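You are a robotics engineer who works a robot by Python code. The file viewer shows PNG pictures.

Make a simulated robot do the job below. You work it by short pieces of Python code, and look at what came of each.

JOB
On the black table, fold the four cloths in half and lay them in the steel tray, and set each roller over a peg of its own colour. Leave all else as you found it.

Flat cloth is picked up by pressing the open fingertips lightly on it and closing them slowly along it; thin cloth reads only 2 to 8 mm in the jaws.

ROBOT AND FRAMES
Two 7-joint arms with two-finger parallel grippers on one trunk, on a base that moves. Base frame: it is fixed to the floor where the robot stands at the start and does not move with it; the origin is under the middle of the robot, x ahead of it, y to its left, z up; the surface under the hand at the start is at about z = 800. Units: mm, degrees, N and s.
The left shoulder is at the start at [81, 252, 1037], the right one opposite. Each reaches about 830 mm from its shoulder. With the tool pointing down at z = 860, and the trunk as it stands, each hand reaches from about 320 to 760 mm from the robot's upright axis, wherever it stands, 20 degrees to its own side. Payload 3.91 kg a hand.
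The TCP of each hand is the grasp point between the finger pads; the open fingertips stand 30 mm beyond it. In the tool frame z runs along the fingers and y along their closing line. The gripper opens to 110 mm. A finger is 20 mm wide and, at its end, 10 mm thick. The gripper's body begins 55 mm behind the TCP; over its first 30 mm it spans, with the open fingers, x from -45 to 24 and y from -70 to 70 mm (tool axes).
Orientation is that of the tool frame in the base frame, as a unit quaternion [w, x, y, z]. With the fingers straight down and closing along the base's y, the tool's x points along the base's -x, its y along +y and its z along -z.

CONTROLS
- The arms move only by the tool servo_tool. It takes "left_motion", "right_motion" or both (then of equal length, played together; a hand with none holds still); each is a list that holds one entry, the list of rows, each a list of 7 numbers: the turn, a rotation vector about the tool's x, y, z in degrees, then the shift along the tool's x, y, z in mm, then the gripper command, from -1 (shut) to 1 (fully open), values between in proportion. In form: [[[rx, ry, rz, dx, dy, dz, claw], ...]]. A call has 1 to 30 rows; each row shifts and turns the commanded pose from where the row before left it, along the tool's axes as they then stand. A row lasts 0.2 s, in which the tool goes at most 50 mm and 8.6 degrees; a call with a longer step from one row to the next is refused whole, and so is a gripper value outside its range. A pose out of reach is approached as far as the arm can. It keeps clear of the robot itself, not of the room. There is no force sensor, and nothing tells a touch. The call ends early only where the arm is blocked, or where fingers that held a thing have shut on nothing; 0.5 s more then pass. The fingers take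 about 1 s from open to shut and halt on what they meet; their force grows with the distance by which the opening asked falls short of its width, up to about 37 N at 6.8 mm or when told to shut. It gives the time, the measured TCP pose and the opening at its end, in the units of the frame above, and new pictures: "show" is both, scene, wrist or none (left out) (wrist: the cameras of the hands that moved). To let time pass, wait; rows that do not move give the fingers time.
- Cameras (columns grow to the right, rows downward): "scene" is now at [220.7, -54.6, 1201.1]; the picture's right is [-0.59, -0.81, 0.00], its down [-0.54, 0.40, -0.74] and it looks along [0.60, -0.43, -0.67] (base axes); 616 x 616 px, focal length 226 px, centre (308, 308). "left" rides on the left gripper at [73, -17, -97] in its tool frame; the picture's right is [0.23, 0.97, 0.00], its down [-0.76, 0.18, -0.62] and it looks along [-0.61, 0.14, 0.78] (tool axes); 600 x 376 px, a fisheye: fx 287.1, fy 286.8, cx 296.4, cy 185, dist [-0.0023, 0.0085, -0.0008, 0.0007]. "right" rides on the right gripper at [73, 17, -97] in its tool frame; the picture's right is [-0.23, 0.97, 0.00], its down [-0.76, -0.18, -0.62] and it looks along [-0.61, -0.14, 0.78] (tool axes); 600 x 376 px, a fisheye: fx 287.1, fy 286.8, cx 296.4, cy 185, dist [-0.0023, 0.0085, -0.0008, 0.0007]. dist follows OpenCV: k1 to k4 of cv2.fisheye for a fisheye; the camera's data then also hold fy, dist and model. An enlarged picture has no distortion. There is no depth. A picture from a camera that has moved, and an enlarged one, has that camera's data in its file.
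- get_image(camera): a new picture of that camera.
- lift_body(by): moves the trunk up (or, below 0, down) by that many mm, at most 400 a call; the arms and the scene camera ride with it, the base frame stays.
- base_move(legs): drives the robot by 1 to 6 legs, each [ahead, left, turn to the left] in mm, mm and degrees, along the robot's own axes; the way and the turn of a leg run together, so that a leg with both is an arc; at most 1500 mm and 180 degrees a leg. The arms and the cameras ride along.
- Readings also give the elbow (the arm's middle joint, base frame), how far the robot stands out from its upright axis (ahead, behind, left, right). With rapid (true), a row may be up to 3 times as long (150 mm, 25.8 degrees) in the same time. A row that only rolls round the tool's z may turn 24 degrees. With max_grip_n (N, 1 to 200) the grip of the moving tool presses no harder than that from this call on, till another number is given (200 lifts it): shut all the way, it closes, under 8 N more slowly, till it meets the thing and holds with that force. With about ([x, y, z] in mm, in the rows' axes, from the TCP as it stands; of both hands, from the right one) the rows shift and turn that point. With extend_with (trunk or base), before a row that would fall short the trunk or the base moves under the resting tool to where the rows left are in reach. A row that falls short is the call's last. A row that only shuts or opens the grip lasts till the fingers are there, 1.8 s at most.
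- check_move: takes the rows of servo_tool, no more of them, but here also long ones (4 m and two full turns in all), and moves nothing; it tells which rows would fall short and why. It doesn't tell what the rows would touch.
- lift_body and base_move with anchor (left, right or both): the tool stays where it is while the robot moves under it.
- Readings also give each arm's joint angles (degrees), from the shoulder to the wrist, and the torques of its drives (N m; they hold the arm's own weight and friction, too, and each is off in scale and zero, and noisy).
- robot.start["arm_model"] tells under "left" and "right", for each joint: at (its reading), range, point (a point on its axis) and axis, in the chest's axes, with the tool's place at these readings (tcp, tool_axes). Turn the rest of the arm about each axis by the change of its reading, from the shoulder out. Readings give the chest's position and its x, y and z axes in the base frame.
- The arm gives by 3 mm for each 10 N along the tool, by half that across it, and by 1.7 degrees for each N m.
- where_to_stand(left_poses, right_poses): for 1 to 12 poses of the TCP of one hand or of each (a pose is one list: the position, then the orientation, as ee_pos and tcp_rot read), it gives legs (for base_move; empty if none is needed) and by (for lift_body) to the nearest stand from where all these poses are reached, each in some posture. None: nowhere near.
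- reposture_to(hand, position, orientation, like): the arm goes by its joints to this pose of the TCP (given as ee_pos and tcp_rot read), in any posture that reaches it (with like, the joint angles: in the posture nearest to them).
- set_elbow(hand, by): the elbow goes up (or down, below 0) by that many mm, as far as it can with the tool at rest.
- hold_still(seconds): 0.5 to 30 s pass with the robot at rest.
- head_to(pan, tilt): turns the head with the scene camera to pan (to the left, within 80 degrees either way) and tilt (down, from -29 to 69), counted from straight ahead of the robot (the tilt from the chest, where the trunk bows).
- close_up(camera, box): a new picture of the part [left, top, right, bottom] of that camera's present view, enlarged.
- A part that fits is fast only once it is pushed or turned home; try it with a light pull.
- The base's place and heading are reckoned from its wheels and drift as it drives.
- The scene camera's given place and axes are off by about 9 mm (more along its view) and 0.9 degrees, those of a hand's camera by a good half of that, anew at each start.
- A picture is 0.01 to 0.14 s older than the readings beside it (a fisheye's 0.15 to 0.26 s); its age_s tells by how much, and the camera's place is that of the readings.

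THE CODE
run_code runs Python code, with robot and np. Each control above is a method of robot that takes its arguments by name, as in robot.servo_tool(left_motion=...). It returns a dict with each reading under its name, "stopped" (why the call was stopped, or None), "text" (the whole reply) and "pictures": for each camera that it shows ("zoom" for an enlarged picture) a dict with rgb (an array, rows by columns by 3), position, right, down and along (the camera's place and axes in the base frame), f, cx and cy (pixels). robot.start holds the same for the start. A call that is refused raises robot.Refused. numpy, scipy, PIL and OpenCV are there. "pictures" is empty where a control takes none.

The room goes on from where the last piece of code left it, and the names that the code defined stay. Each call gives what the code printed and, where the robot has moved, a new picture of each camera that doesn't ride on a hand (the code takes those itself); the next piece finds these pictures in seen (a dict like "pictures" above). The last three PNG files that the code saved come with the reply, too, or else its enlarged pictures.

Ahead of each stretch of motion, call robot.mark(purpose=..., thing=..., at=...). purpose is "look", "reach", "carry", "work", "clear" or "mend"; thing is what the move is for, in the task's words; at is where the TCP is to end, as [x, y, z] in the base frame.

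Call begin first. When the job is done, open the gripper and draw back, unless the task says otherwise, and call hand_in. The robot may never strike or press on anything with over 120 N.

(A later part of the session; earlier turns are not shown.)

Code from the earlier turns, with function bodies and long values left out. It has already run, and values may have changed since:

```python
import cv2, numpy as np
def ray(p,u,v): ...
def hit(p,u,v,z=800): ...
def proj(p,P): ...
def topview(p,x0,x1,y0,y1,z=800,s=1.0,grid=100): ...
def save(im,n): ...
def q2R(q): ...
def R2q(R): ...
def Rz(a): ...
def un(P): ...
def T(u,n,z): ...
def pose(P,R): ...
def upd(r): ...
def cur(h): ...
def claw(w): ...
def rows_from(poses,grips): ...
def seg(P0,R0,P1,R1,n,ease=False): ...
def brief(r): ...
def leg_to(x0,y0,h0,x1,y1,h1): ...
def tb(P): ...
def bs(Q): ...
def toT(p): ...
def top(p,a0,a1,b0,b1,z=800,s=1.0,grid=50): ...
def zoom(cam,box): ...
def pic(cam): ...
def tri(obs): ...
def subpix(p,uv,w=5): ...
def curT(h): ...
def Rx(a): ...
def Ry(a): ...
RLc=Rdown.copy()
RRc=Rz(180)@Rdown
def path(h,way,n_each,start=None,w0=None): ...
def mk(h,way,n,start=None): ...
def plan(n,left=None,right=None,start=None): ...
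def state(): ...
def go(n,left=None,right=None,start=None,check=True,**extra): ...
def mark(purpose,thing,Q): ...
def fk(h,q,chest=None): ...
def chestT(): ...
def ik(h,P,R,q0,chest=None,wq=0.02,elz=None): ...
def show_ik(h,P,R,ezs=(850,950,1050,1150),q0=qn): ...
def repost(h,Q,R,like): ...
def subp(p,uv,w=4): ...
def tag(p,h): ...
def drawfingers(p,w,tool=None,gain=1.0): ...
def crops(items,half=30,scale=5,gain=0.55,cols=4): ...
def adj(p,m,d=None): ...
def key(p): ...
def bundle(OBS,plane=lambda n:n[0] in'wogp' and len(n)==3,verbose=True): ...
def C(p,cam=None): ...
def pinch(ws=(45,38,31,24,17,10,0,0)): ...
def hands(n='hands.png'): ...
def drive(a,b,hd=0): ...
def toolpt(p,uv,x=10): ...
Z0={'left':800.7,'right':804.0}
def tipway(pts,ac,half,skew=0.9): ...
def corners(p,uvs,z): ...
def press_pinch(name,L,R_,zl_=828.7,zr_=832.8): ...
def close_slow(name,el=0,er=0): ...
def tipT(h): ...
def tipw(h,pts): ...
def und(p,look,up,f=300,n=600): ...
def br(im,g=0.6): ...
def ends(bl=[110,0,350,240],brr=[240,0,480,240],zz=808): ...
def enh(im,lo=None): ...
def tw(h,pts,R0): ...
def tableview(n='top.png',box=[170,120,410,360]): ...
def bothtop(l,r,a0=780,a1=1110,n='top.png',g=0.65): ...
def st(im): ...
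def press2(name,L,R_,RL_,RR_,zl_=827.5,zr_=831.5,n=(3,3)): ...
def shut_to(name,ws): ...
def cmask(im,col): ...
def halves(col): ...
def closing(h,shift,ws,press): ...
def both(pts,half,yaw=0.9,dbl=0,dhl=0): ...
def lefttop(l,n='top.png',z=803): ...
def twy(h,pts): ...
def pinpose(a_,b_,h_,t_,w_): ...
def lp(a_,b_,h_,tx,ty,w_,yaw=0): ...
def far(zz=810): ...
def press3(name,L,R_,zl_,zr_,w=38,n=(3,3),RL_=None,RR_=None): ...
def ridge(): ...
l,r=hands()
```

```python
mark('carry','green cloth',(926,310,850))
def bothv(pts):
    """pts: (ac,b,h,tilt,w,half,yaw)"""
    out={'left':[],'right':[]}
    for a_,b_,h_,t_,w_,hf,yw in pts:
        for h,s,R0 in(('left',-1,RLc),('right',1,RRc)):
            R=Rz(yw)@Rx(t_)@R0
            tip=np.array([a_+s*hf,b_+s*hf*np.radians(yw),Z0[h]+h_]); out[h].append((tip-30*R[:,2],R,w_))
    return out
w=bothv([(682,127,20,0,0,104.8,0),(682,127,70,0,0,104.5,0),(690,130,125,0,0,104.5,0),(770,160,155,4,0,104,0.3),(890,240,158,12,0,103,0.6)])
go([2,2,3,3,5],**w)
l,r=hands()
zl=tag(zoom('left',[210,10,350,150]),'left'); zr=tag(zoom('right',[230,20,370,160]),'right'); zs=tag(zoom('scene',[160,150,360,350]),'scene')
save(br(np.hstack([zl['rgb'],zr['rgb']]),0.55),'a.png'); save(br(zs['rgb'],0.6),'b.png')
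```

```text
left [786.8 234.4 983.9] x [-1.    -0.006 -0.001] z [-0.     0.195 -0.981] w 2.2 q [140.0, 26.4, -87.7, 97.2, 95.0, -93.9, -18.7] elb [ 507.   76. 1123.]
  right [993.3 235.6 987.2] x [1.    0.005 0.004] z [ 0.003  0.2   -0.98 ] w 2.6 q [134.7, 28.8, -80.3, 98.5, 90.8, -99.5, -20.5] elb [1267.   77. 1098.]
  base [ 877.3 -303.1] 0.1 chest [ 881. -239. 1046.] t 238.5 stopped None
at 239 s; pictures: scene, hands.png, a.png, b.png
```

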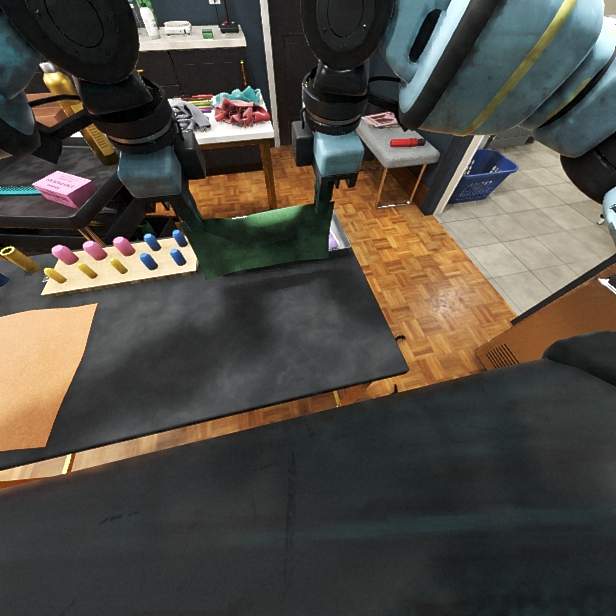

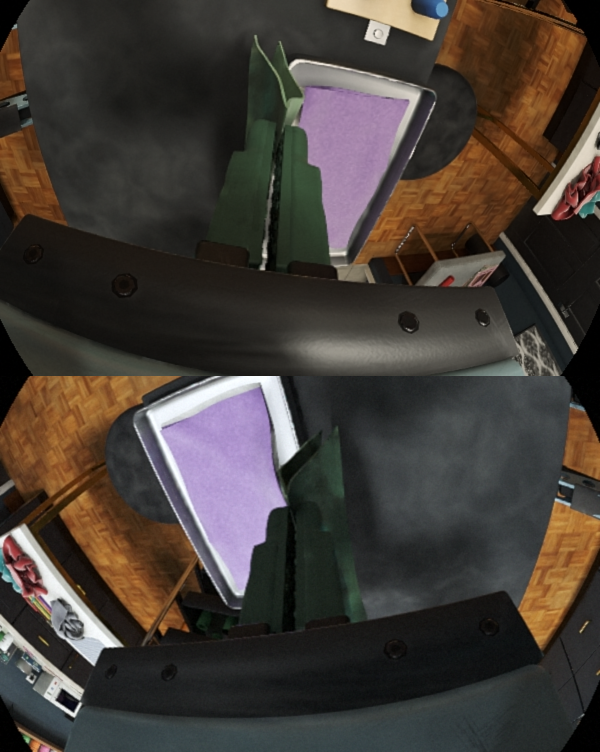

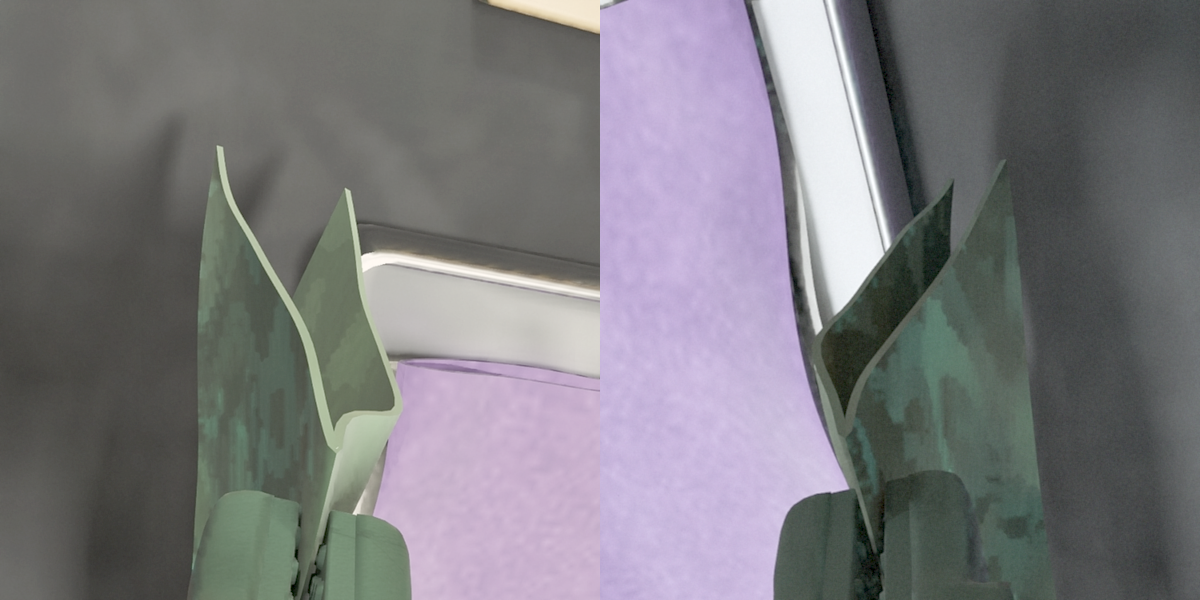

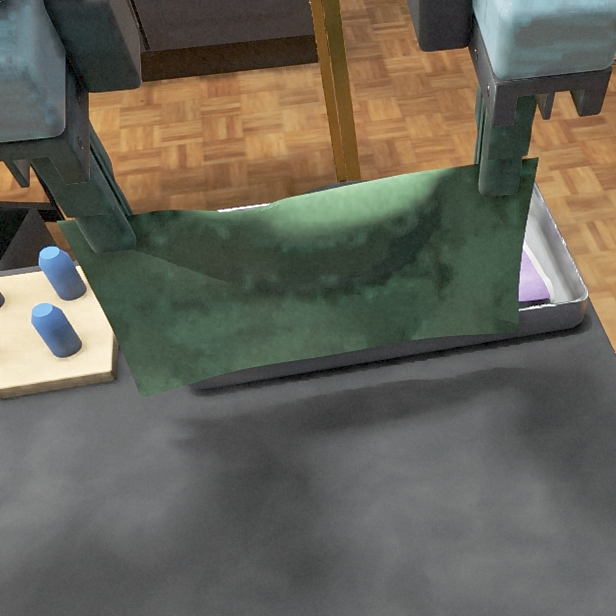

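```python
ZL,ZR,ZS=C(zl),C(zr),C(zs)
X,e=tri([(ZL,(220,147)),(ZS,(139,397))]); print('L near',X.round(1),e)
Xa,e=tri([(ZL,(335,448)),(ZS,(60,222))]); print('L apex',Xa.round(1),e)
Y,e=tri([(ZR,(403,160)),(ZS,(518,333))]); print('R near',Y.round(1),e)
Ya,e=tri([(ZR,(247,430)),(ZS,(538,157))]); print('R apex',Ya.round(1),e)
print(tipT('left'),tipT('right'))
```

```text
L near [760.2 234.9 837.6] [0.8, 0.8]
L apex [767. 239. 963.] [0.8, 0.8]
R near [1011.8  235.8  841.9] [0.9, 0.9]
R apex [1013.6  240.3  966. ] [1.2, 1.2]
[786.78456937 240.26415158 954.47705117] [993.37949912 241.61450564 957.80509   ]
at 239 s; pictures: none, as the robot has not moved
```

```python
ac=928; half=105
w=both([(922,350,160,20,0),(ac,452,152,27,0),(ac,448,123,27,0),(ac,418,113,26,0),(ac,385,100,25,0),(ac,356,83,25,0),(ac,335,64,25,0),(ac,320,45,25,0)],half)
go([4,4,2,2,2,2,2,2],**w)
l,r=hands(); far(813);
```

```text
left [822.1 305.4 873.2] x [-1.    -0.017 -0.   ] z [-0.007  0.42  -0.907] w 2.2 q [131.1, 19.9, -97.9, 91.9, 72.4, -77.5, -13.9] elb [ 543.   99. 1072.]
  right [1032.4  308.4  875.7] x [ 1.     0.017 -0.001] z [-0.008  0.424 -0.906] w 2.6 q [123.9, 34.8, -87.9, 99.2, 67.8, -81.1, -25.1] elb [1297.   68. 1036.]
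  base [ 877.3 -303.1] 0.1 chest [ 880. -239. 1046.] t 244.9 stopped None
at 245 s; pictures: scene, hands.png, a.png, top.png
```

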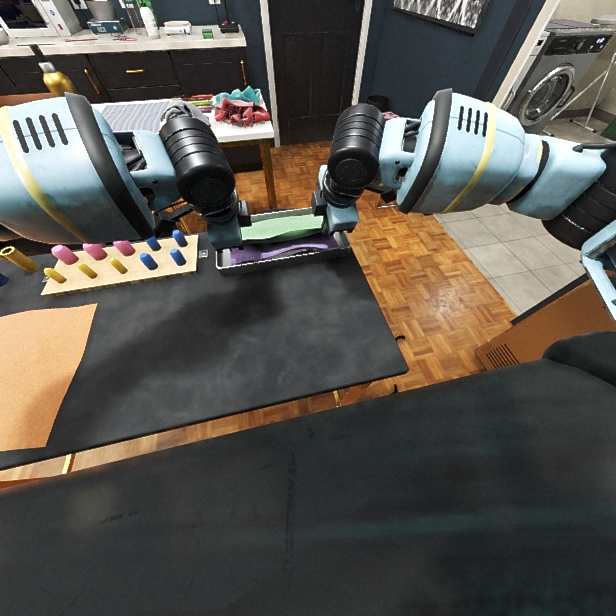

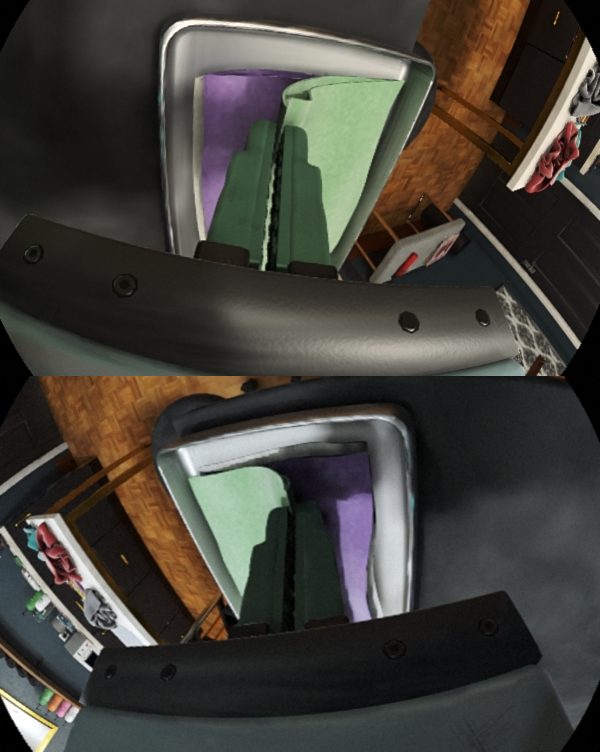

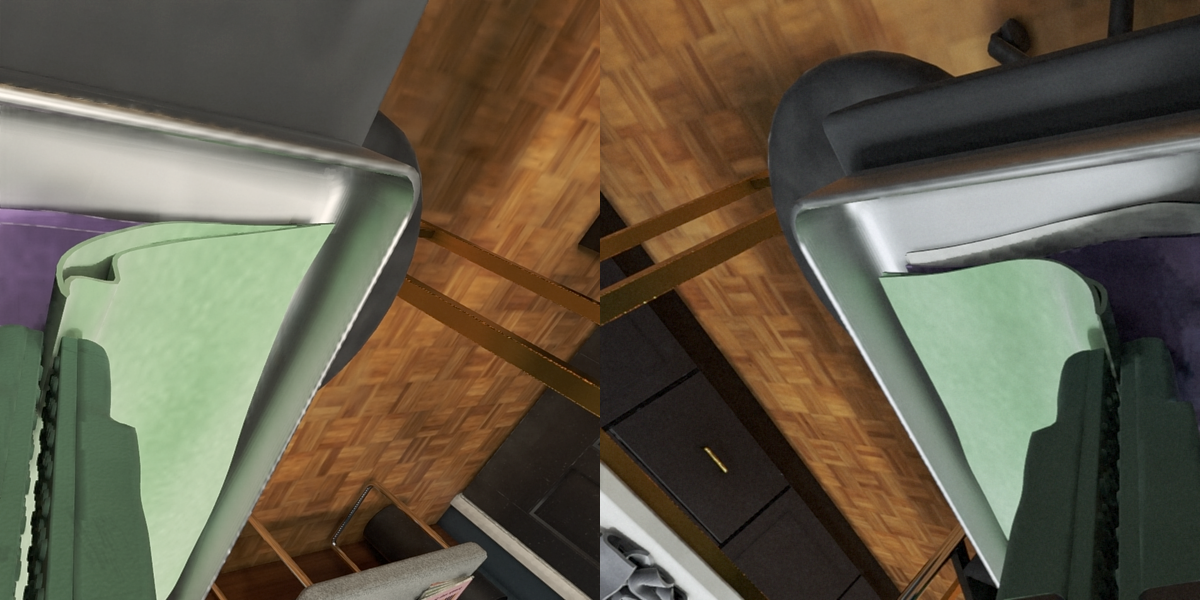

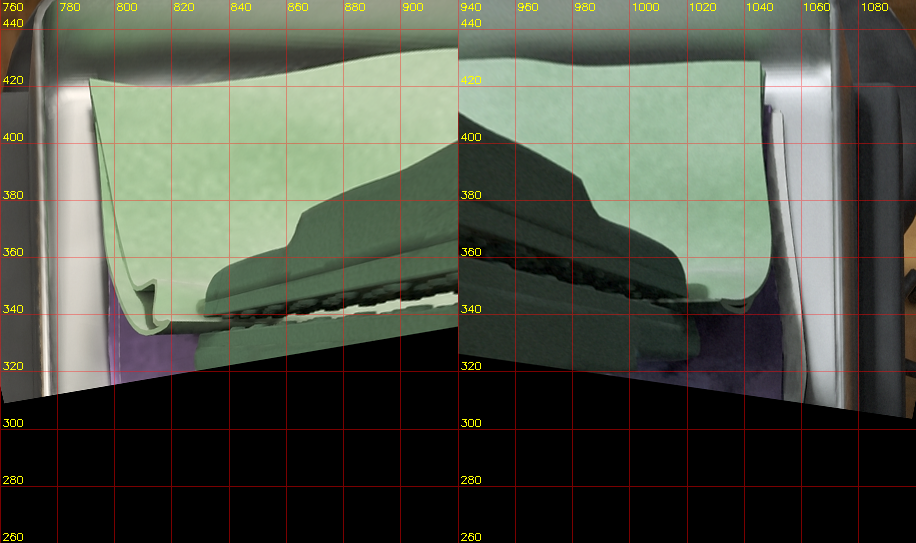

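```python
w=both([(ac,309,32,25,0),(ac,303,25,25,0),(ac,300,22,25,0)],half,dbl=1.5)
go([1,1,1],**w)
l,r=hands(); far(813);
```

```text
left [823.3 286.9 849.6] x [-1.    -0.016 -0.003] z [-0.005  0.428 -0.904] w 2.2 q [129.3, 20.9, -99.1, 96.7, 69.1, -77.0, -9.3] elb [ 538.   98. 1060.]
  right [1033.4  289.5  853.5] x [1.    0.014 0.001] z [-0.005  0.424 -0.906] w 2.6 q [122.7, 36.5, -90.1, 103.8, 65.6, -79.9, -21.3] elb [1306.   63. 1029.]
  base [ 877.3 -303.1] 0.1 chest [ 881. -239. 1046.] t 246.0 stopped None
at 246 s; pictures: scene, hands.png, a.png, top.png
```

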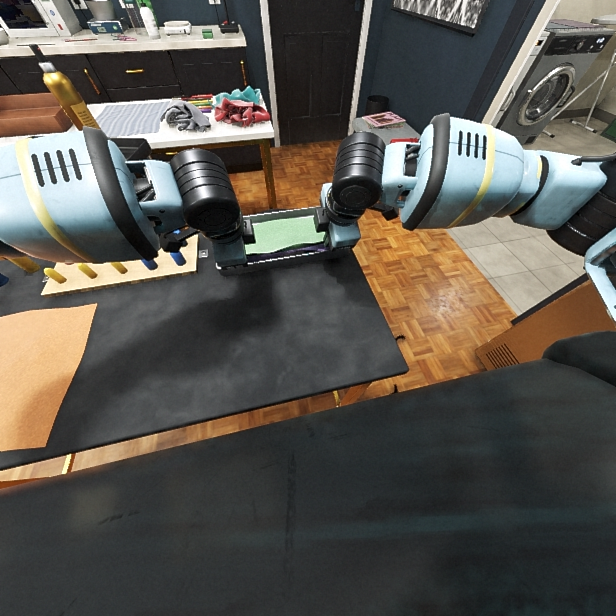

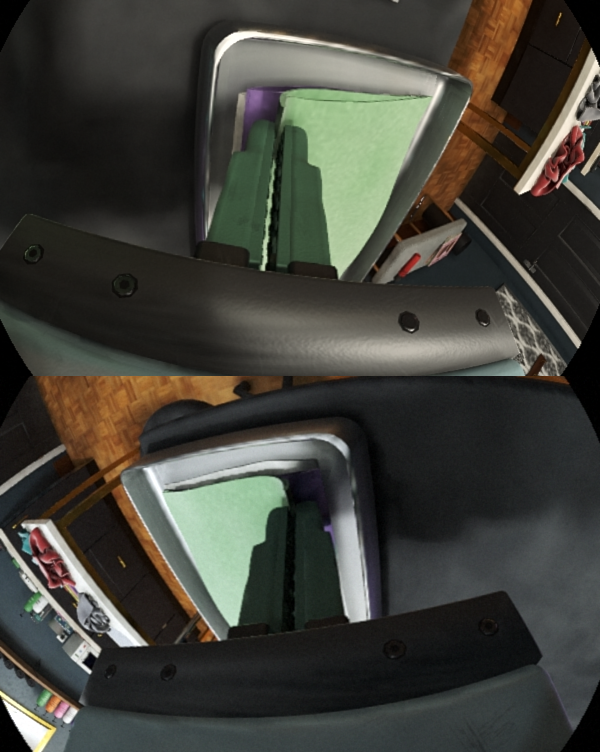

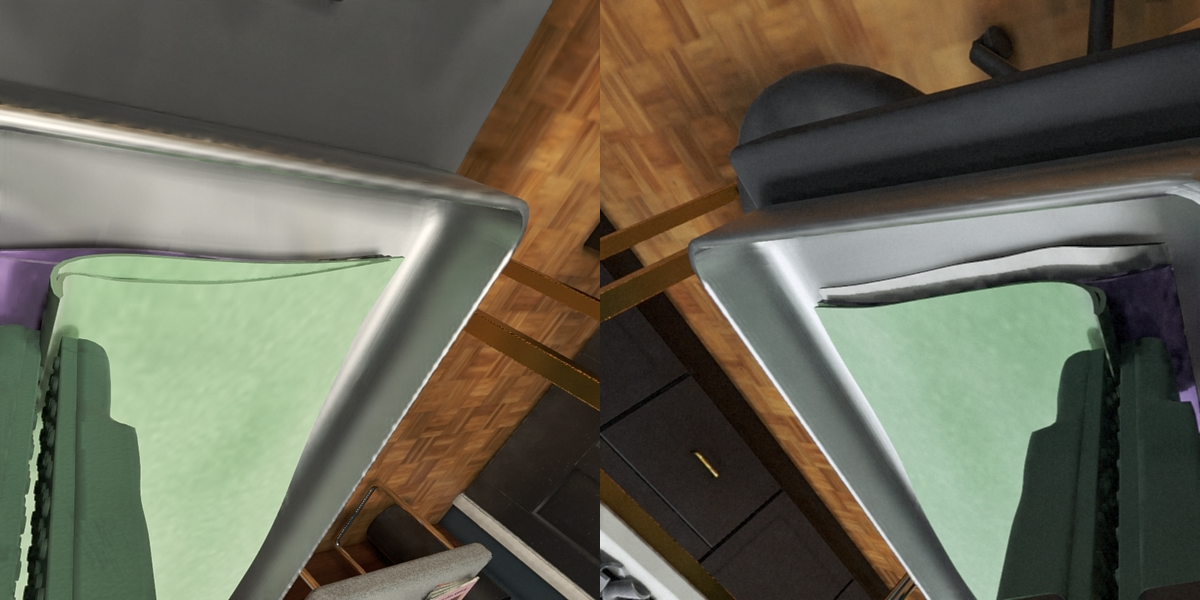

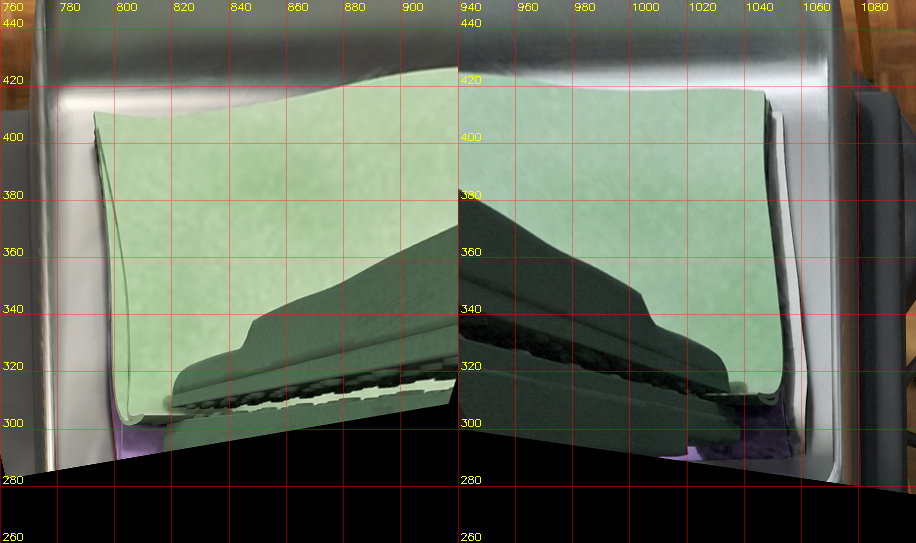

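```python
mark('clear','green cloth',(ac,255,920))
w=both([(ac,299,22,25,13),(ac,294,32,25,13),(ac,283,58,25,14),(ac,262,98,21,24)],half,dbl=1.5)
go([2,2,2,2],**w)
l,r=hands(); far(813);
```

```text
left [823.9 251.2 927.2] x [-1.    -0.015 -0.002] z [-0.003  0.361 -0.932] w 24.3 q [136.6, 22.2, -93.5, 100.7, 81.0, -85.2, -10.1] elb [ 531.   90. 1103.]
  right [1033.5  252.3  929.9] x [ 1.     0.013 -0.001] z [-0.006  0.357 -0.934] w 23.7 q [129.3, 37.7, -84.1, 108.1, 77.4, -90.1, -21.1] elb [1313.   58. 1064.]
  base [ 877.3 -303.1] 0.1 chest [ 880. -239. 1045.] t 248.0 stopped None
at 248 s; pictures: scene, hands.png, a.png, top.png
```

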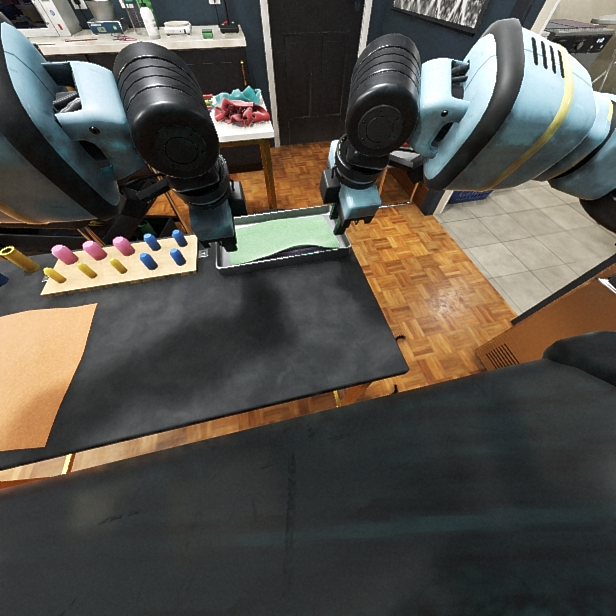

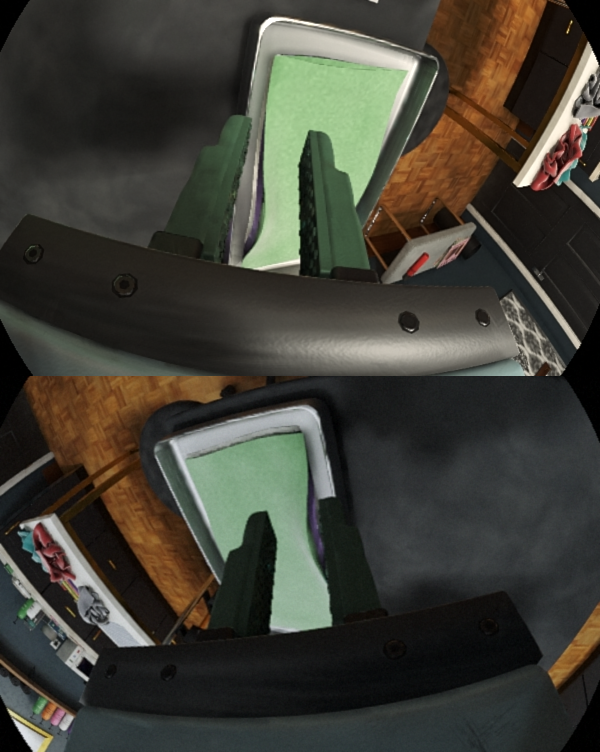

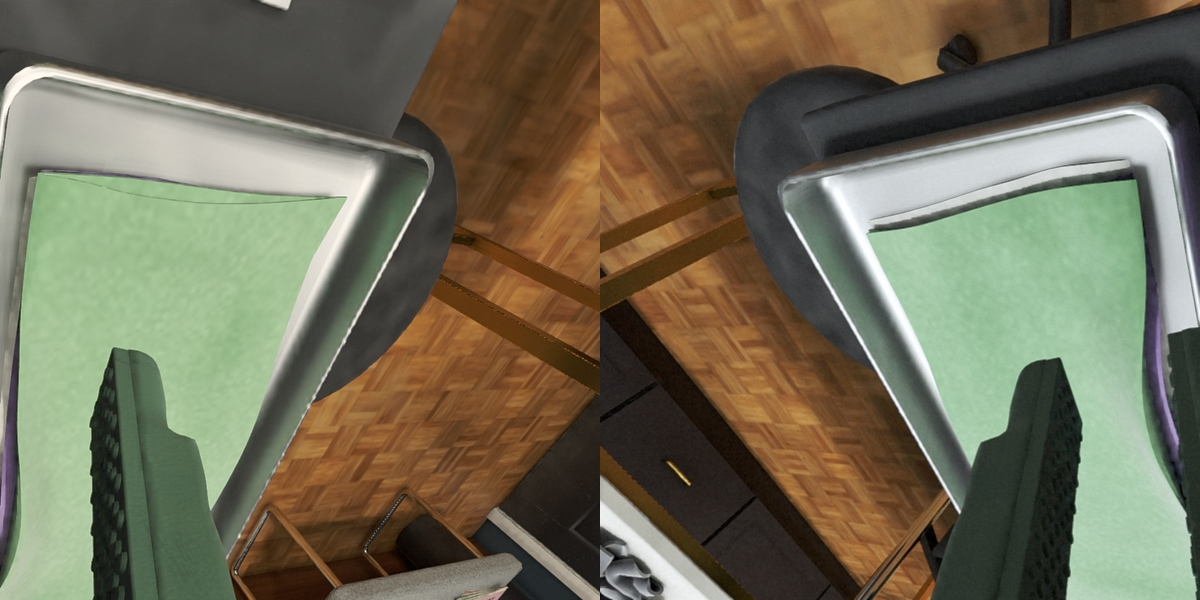

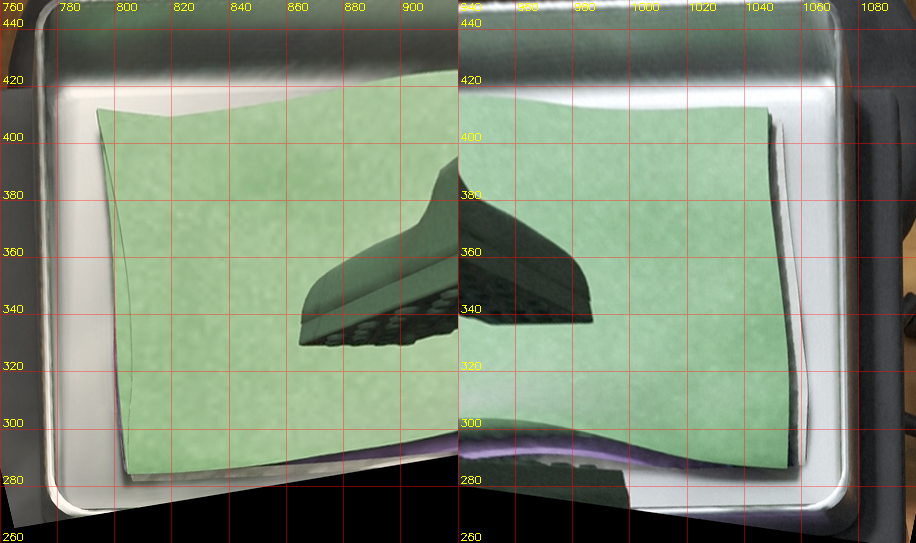

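```python
zs=tag(zoom('scene',[205,170,365,330]),'scene'); save(br(zs['rgb'],0.7),'b.png')
```

```text
at 248 s; pictures: b.png
```

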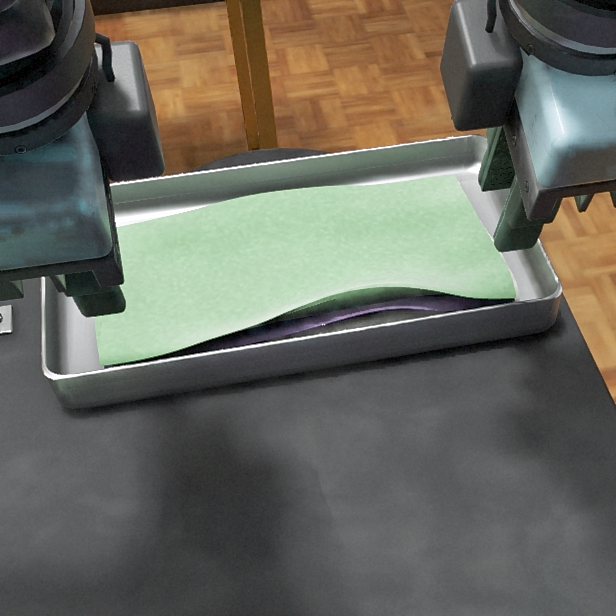

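```python
ZS=C(zs); zr=tag(zoom('right',[250,40,400,260]),'right'); ZR=C(zr); print(ZS['position'].round(0),ZR['position'].round(0))
ims=[np.hstack([top(ZS,860,1060,260,330,z=z,s=0.35,grid=20),top(ZR,860,1060,260,330,z=z+2,s=0.35,grid=20)]) for z in(815,825,835)]
save(br(np.vstack(ims),0.7),'top.png')
```

```text
[ 897.  -90. 1183.] [1106.  204. 1011.]
at 248 s; pictures: top.png
```

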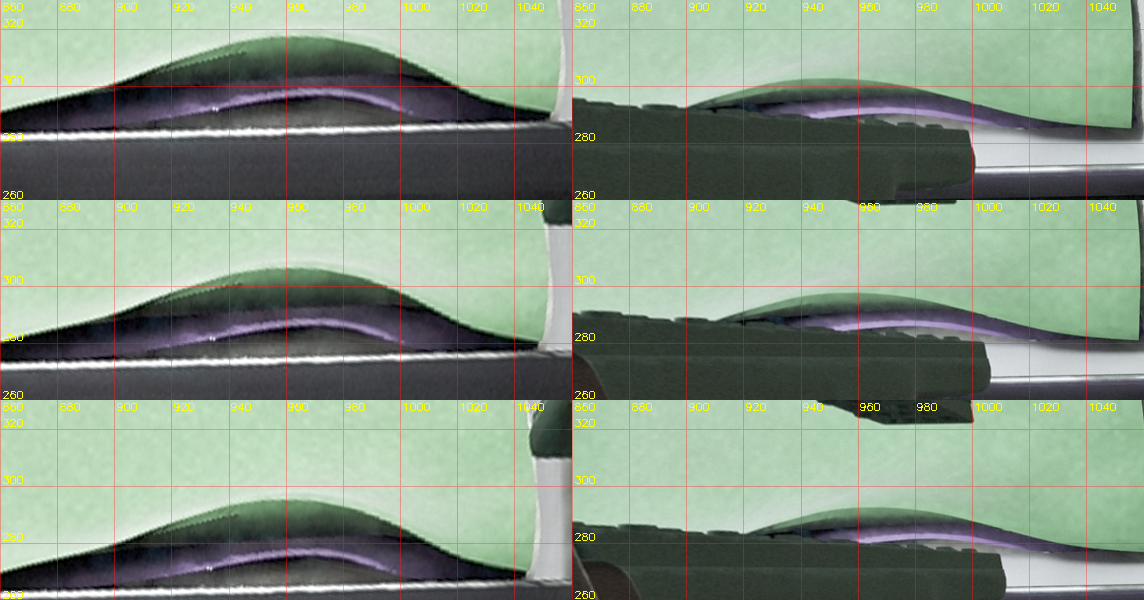

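```python
mark('work','cloths in the tray',(962,294,845))
go([3,2,3],right=tipw('right',[(975,292,70,12,6),(962,299,42,8,0),(962,299,10,8,0)]))
zs=tag(zoom('scene',[205,170,365,330]),'scene'); save(br(zs['rgb'],0.7),'b.png'); l,r=hands(); print(tipT('right'))
```

```text
left [824.  251.3 927. ] x [-1.    -0.015 -0.   ] z [-0.005  0.361 -0.933] w 24.3 q [136.5, 22.2, -93.6, 100.6, 80.9, -85.1, -10.1] elb [ 531.   90. 1103.]
  right [962.  295.3 845.1] x [ 1.     0.003 -0.001] z [-0.001  0.142 -0.99 ] w 0.0 q [121.8, 20.5, -87.3, 83.1, 80.7, -87.9, -27.6] elb [1221.  100. 1025.]
  base [ 877.3 -303.1] 0.1 chest [ 880. -239. 1046.] t 249.9 stopped None
[961.98525646 299.57956091 815.40575205]
at 250 s; pictures: scene, b.png, hands.png
```

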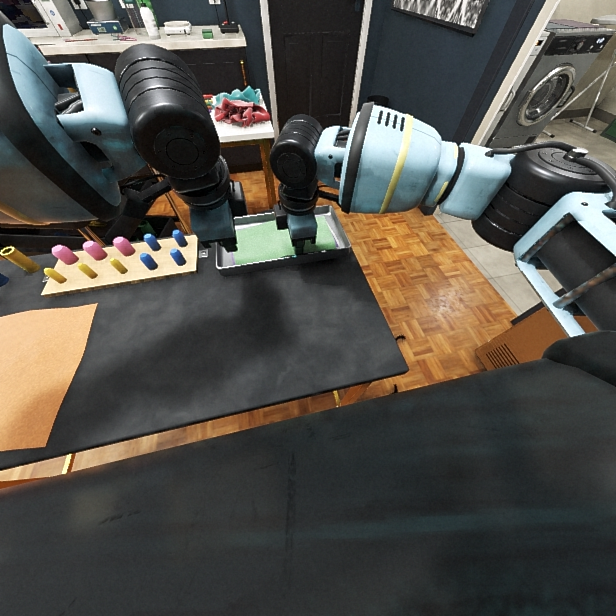

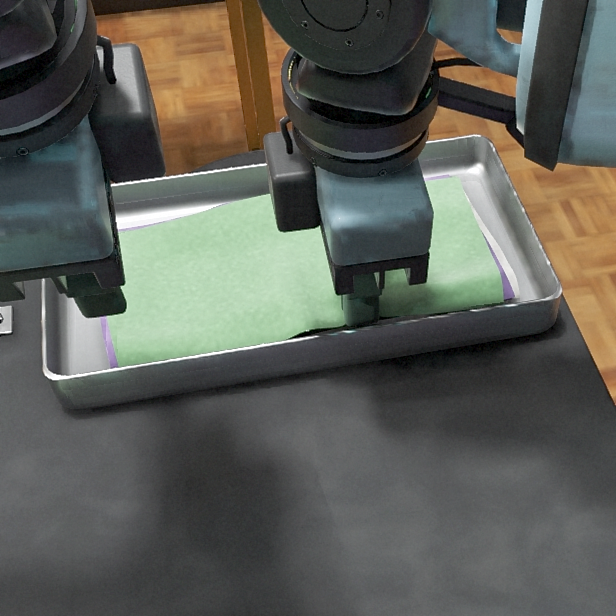

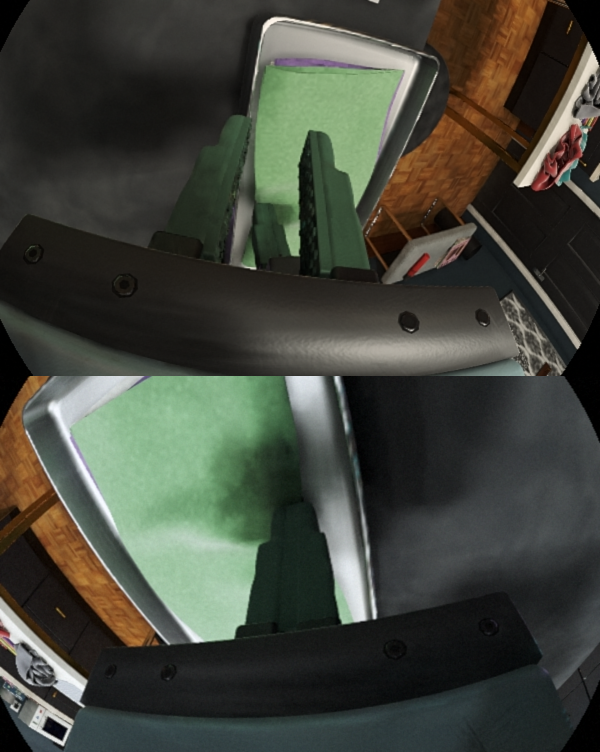

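```python
mark('clear','cloths in the tray',(1000,250,930))
go([2,3],right=tipw('right',[(962,298,45,8,0),(1005,255,100,10,30)]))
zs=tag(zoom('scene',[205,170,365,330]),'scene'); save(br(zs['rgb'],0.7),'b.png'); l,r=hands()
ZS=C(zs); zr=tag(zoom('right',[150,0,400,260]),'right'); ZR=C(zr); zl=tag(zoom('left',[220,10,480,270]),'left')
save(br(np.hstack([top(C(zl),770,1090,260,440,z=812,s=0.55,grid=20),top(ZR,770,1090,260,440,z=814,s=0.55,grid=20)]),0.8),'top.png')
```

```text
left [824.  251.3 926.9] x [-1.    -0.015 -0.   ] z [-0.005  0.361 -0.933] w 24.3 q [136.3, 22.2, -93.7, 100.6, 80.8, -85.0, -10.0] elb [ 531.   90. 1103.]
  right [1005.4  249.7  932.7] x [1.    0.002 0.003] z [ 0.002  0.175 -0.984] w 30.4 q [129.0, 30.5, -82.6, 98.2, 86.5, -95.7, -22.8] elb [1276.   78. 1067.]
  base [ 877.3 -303.1] 0.1 chest [ 880. -239. 1047.] t 251.4 stopped None
at 251 s; pictures: scene, b.png, hands.png, top.png
```

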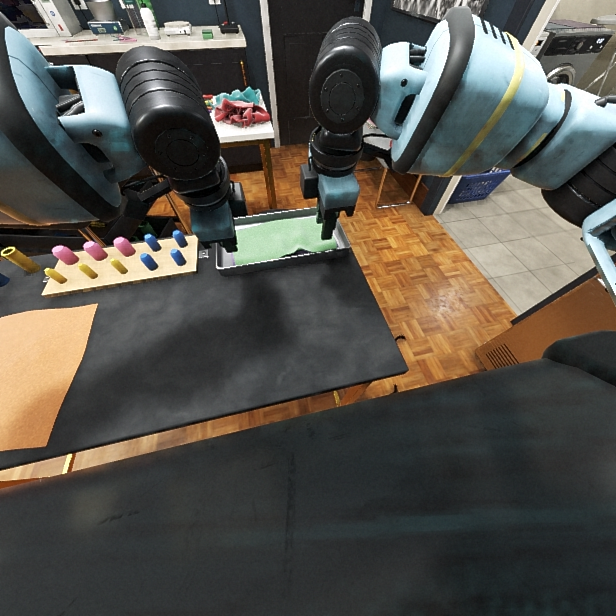

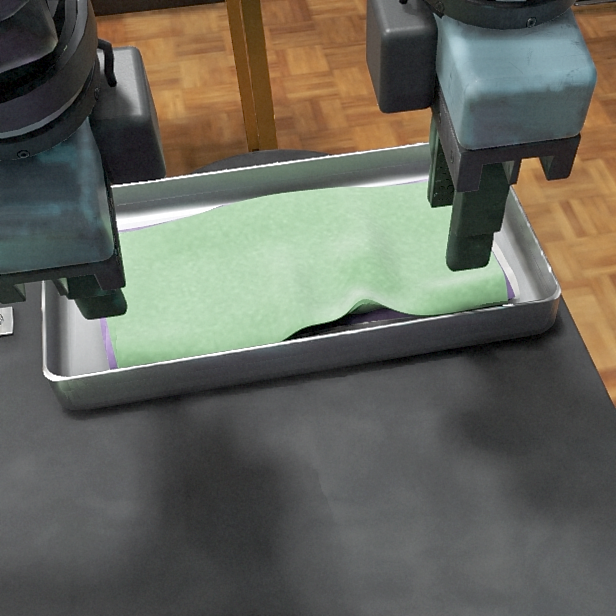

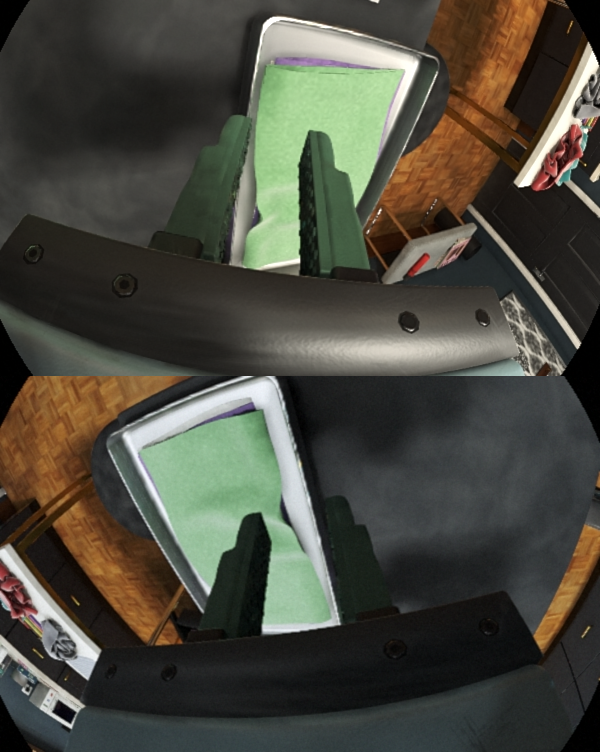

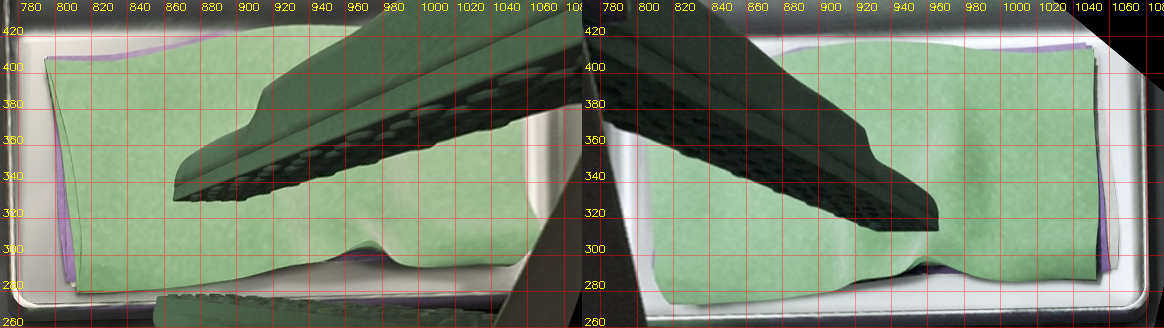

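```python
mark('reach','orange cloth',(508,126,880))
drive(602,-303)
zs=tag(zoom('scene',[50,250,260,460]),'scene'); ZS=C(zs)
save(top(ZS,245,565,-30,290,z=803,s=0.45,grid=20),'top.png')
```

```text
left [547.  250.  926.9] x [-1.    -0.015 -0.   ] z [-0.005  0.361 -0.933] w 24.3 q [136.4, 22.2, -93.7, 100.6, 80.8, -85.0, -10.0] elb [ 253.   89. 1104.]
  right [728.  248.9 932.5] x [1.    0.002 0.005] z [ 0.005  0.172 -0.985] w 30.4 q [129.0, 30.3, -82.7, 98.0, 86.6, -95.7, -22.9] elb [ 998.   77. 1067.]
  base [ 603.2 -301. ] 0.0 chest [ 604. -240. 1047.] t 254.4 stopped None
at 254 s; pictures: scene, top.png
```

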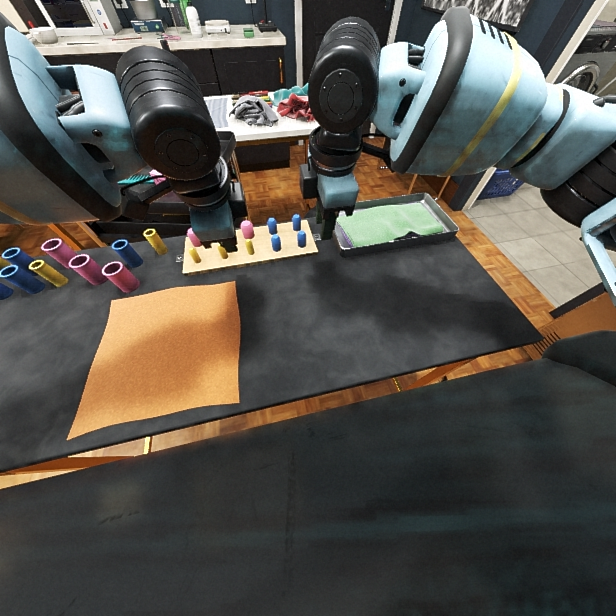

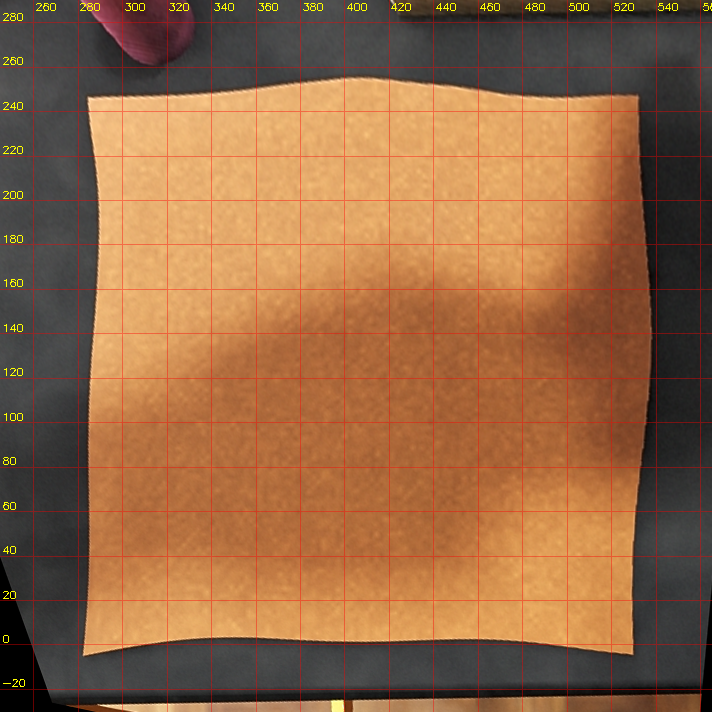

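```python
go([4,5],left=[((450,185,915),Rx(12)@RLc,34),((305,123,872),RLc,38)],right=[((645,185,918),Rx(6)@RRc,34),((514,123,876),RRc,38)])
l,r=hands()
save(br(np.hstack([top(C(l),256,426,-20,270,z=802,s=0.4,grid=20),top(C(r),396,566,-20,270,z=805,s=0.4,grid=20)]),0.8),'top.png')
```

```text
left [305.5 123.  871.9] x [-1.     0.004  0.001] z [-0.001  0.004 -1.   ] w 37.4 q [133.4, 66.2, -96.1, 124.9, 94.6, -89.9, -31.7] elb [  59.  -63. 1059.]
  right [514.2 122.8 875.3] x [ 1.    -0.002  0.005] z [ 0.005  0.003 -1.   ] w 37.4 q [124.6, -0.9, -85.7, 92.2, 90.8, -94.5, 3.3] elb [ 821.  110. 1042.]
  base [ 603.2 -301.1] 0.0 chest [ 604. -240. 1046.] t 256.8 stopped None
at 257 s; pictures: scene, hands.png, top.png
```

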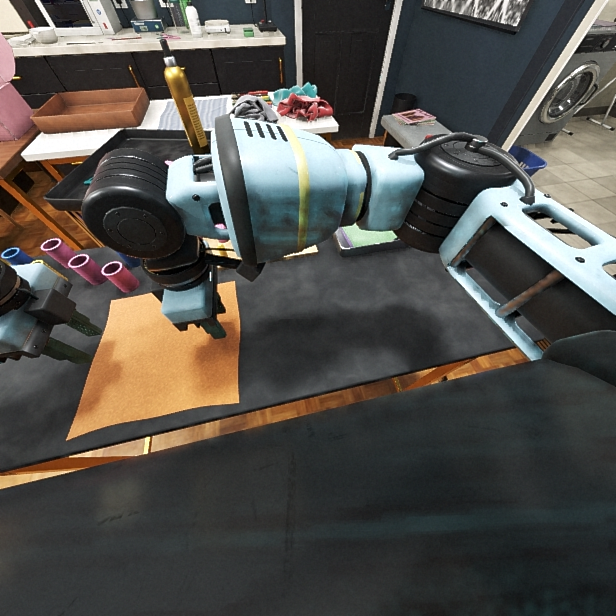

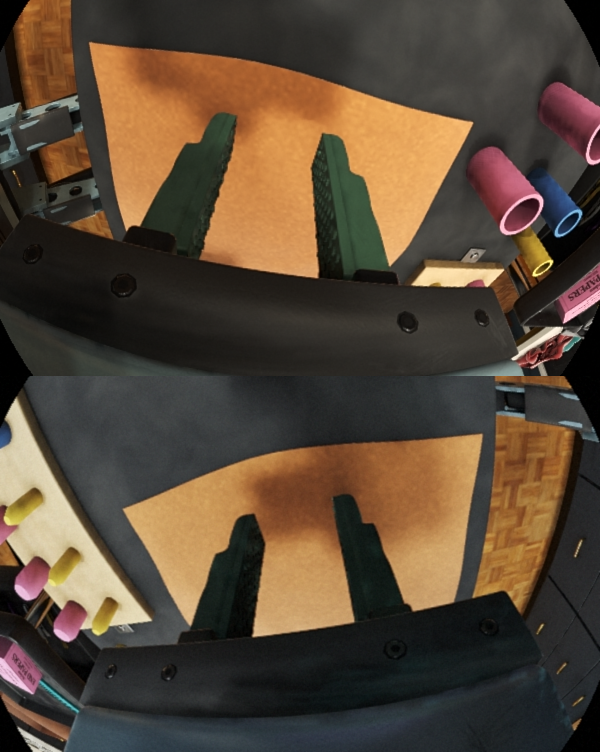

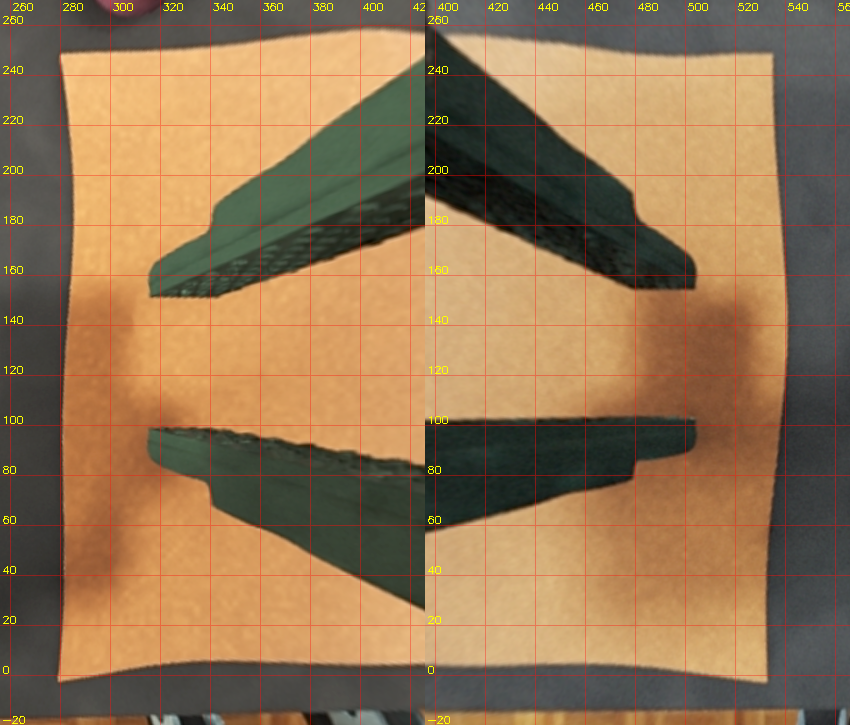

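```python
dl,dr=press3('orange cloth',(305,124.5),(514,124),828,831.5,n=(2,3))
if dl>2 and dr>2: shut_to('orange cloth',[34,30,26,22])
l,r=hands(); ridge()
save(br(np.hstack([top(C(l),256,426,-20,270,z=802,s=0.4,grid=20),top(C(r),396,566,-20,270,z=805,s=0.4,grid=20)]),0.8),'top.png')
```

```text
left [304.3 124.4 831.8] x [-1.    -0.008  0.004] z [-0.004  0.001 -1.   ] w 37.4 q [128.3, 65.9, -98.0, 124.5, 89.1, -86.0, -31.1] elb [  60.  -61. 1044.]
  right [513.5 123.9 835.6] x [ 1.     0.006 -0.007] z [-0.007  0.003 -1.   ] w 37.4 q [120.5, -0.4, -88.4, 92.2, 86.8, -91.4, 2.3] elb [ 823.  108. 1017.]
  base [ 603.1 -301.1] 0.0 chest [ 604. -241. 1047.] t 258.1 stopped None
press 3.8 4.1
  left [304.5 125.  831.8] x [-1.   -0.01  0.  ] z [-0.     0.002 -1.   ] w 21.8 q [128.2, 66.0, -97.8, 124.4, 89.3, -85.8, -31.1] elb [  59.  -61. 1044.]
  right [513.2 124.3 835.7] x [ 1.     0.006 -0.006] z [-0.006 -0.001 -1.   ] w 21.8 q [120.5, -0.6, -88.3, 92.0, 87.0, -91.6, 2.1] elb [ 822.  109. 1017.]
  base [ 603. -301.] 0.0 chest [ 604. -241. 1046.] t 259.9 stopped None
at 260 s; pictures: scene, hands.png, a.png, top.png
```

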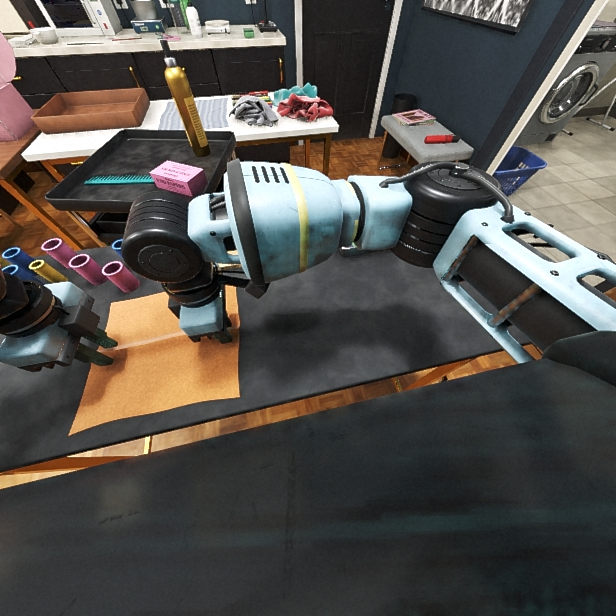

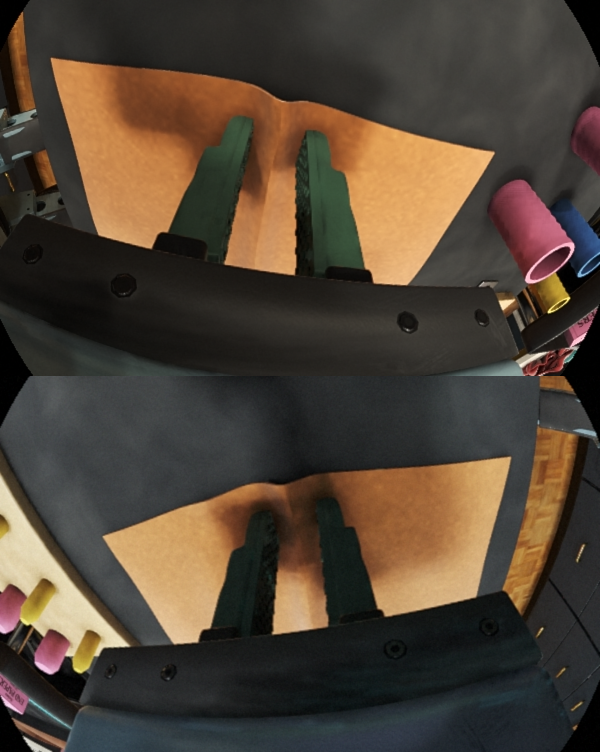

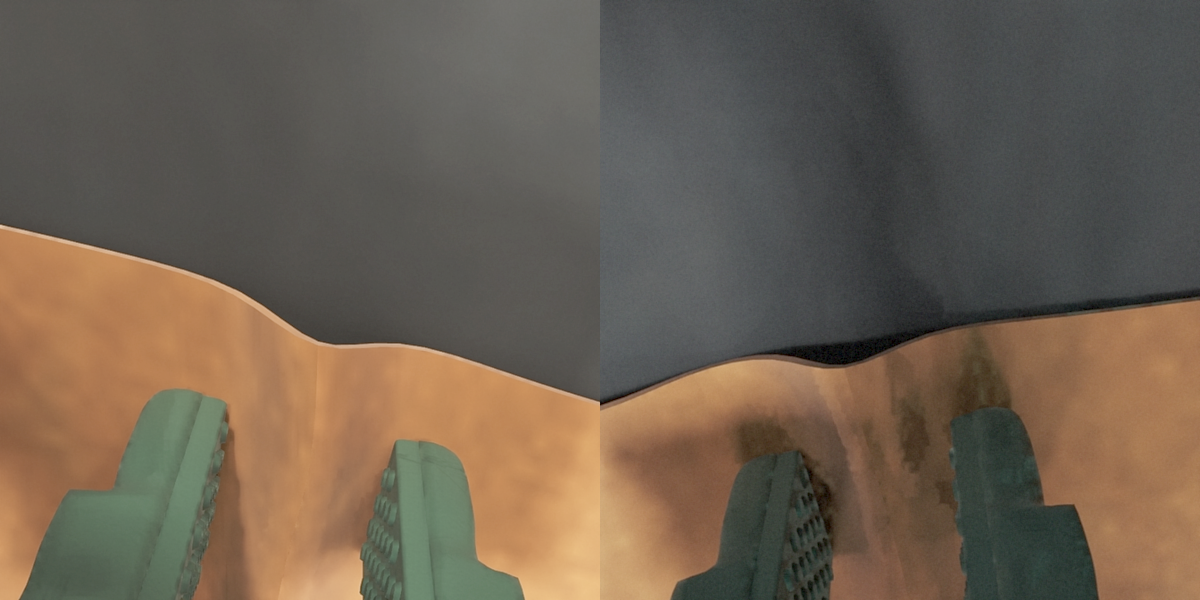

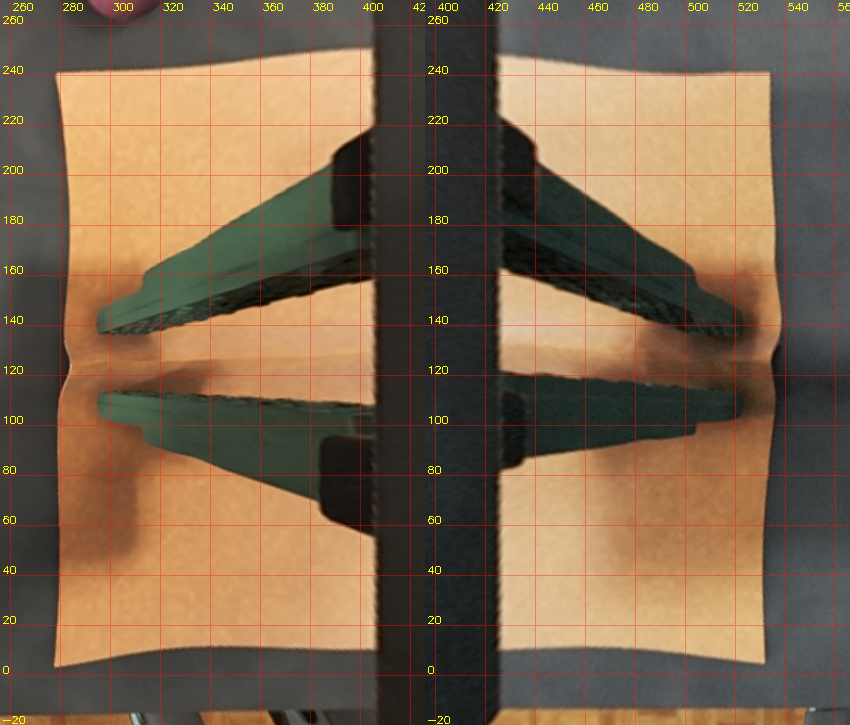

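```python
shut_to('orange cloth',[18,14,10,6,0,0])
l,r=hands(); ridge()
save(br(np.hstack([top(C(l),256,426,-20,270,z=802,s=0.4,grid=20),top(C(r),396,566,-20,270,z=805,s=0.4,grid=20)]),0.8),'top.png')
```

```text
left [305.2 124.6 831.6] x [-1.    -0.006  0.002] z [-0.002  0.002 -1.   ] w 2.6 q [128.1, 65.9, -97.7, 124.4, 89.2, -86.0, -31.2] elb [  60.  -61. 1043.]
  right [513.1 123.  835.5] x [ 1.     0.006 -0.01 ] z [-0.01  -0.002 -1.   ] w 2.6 q [120.4, -0.4, -88.2, 92.4, 86.8, -91.4, 2.4] elb [ 823.  109. 1017.]
  base [ 603. -301.] 0.0 chest [ 603. -241. 1046.] t 262.3 stopped None
at 262 s; pictures: scene, hands.png, a.png, top.png
```

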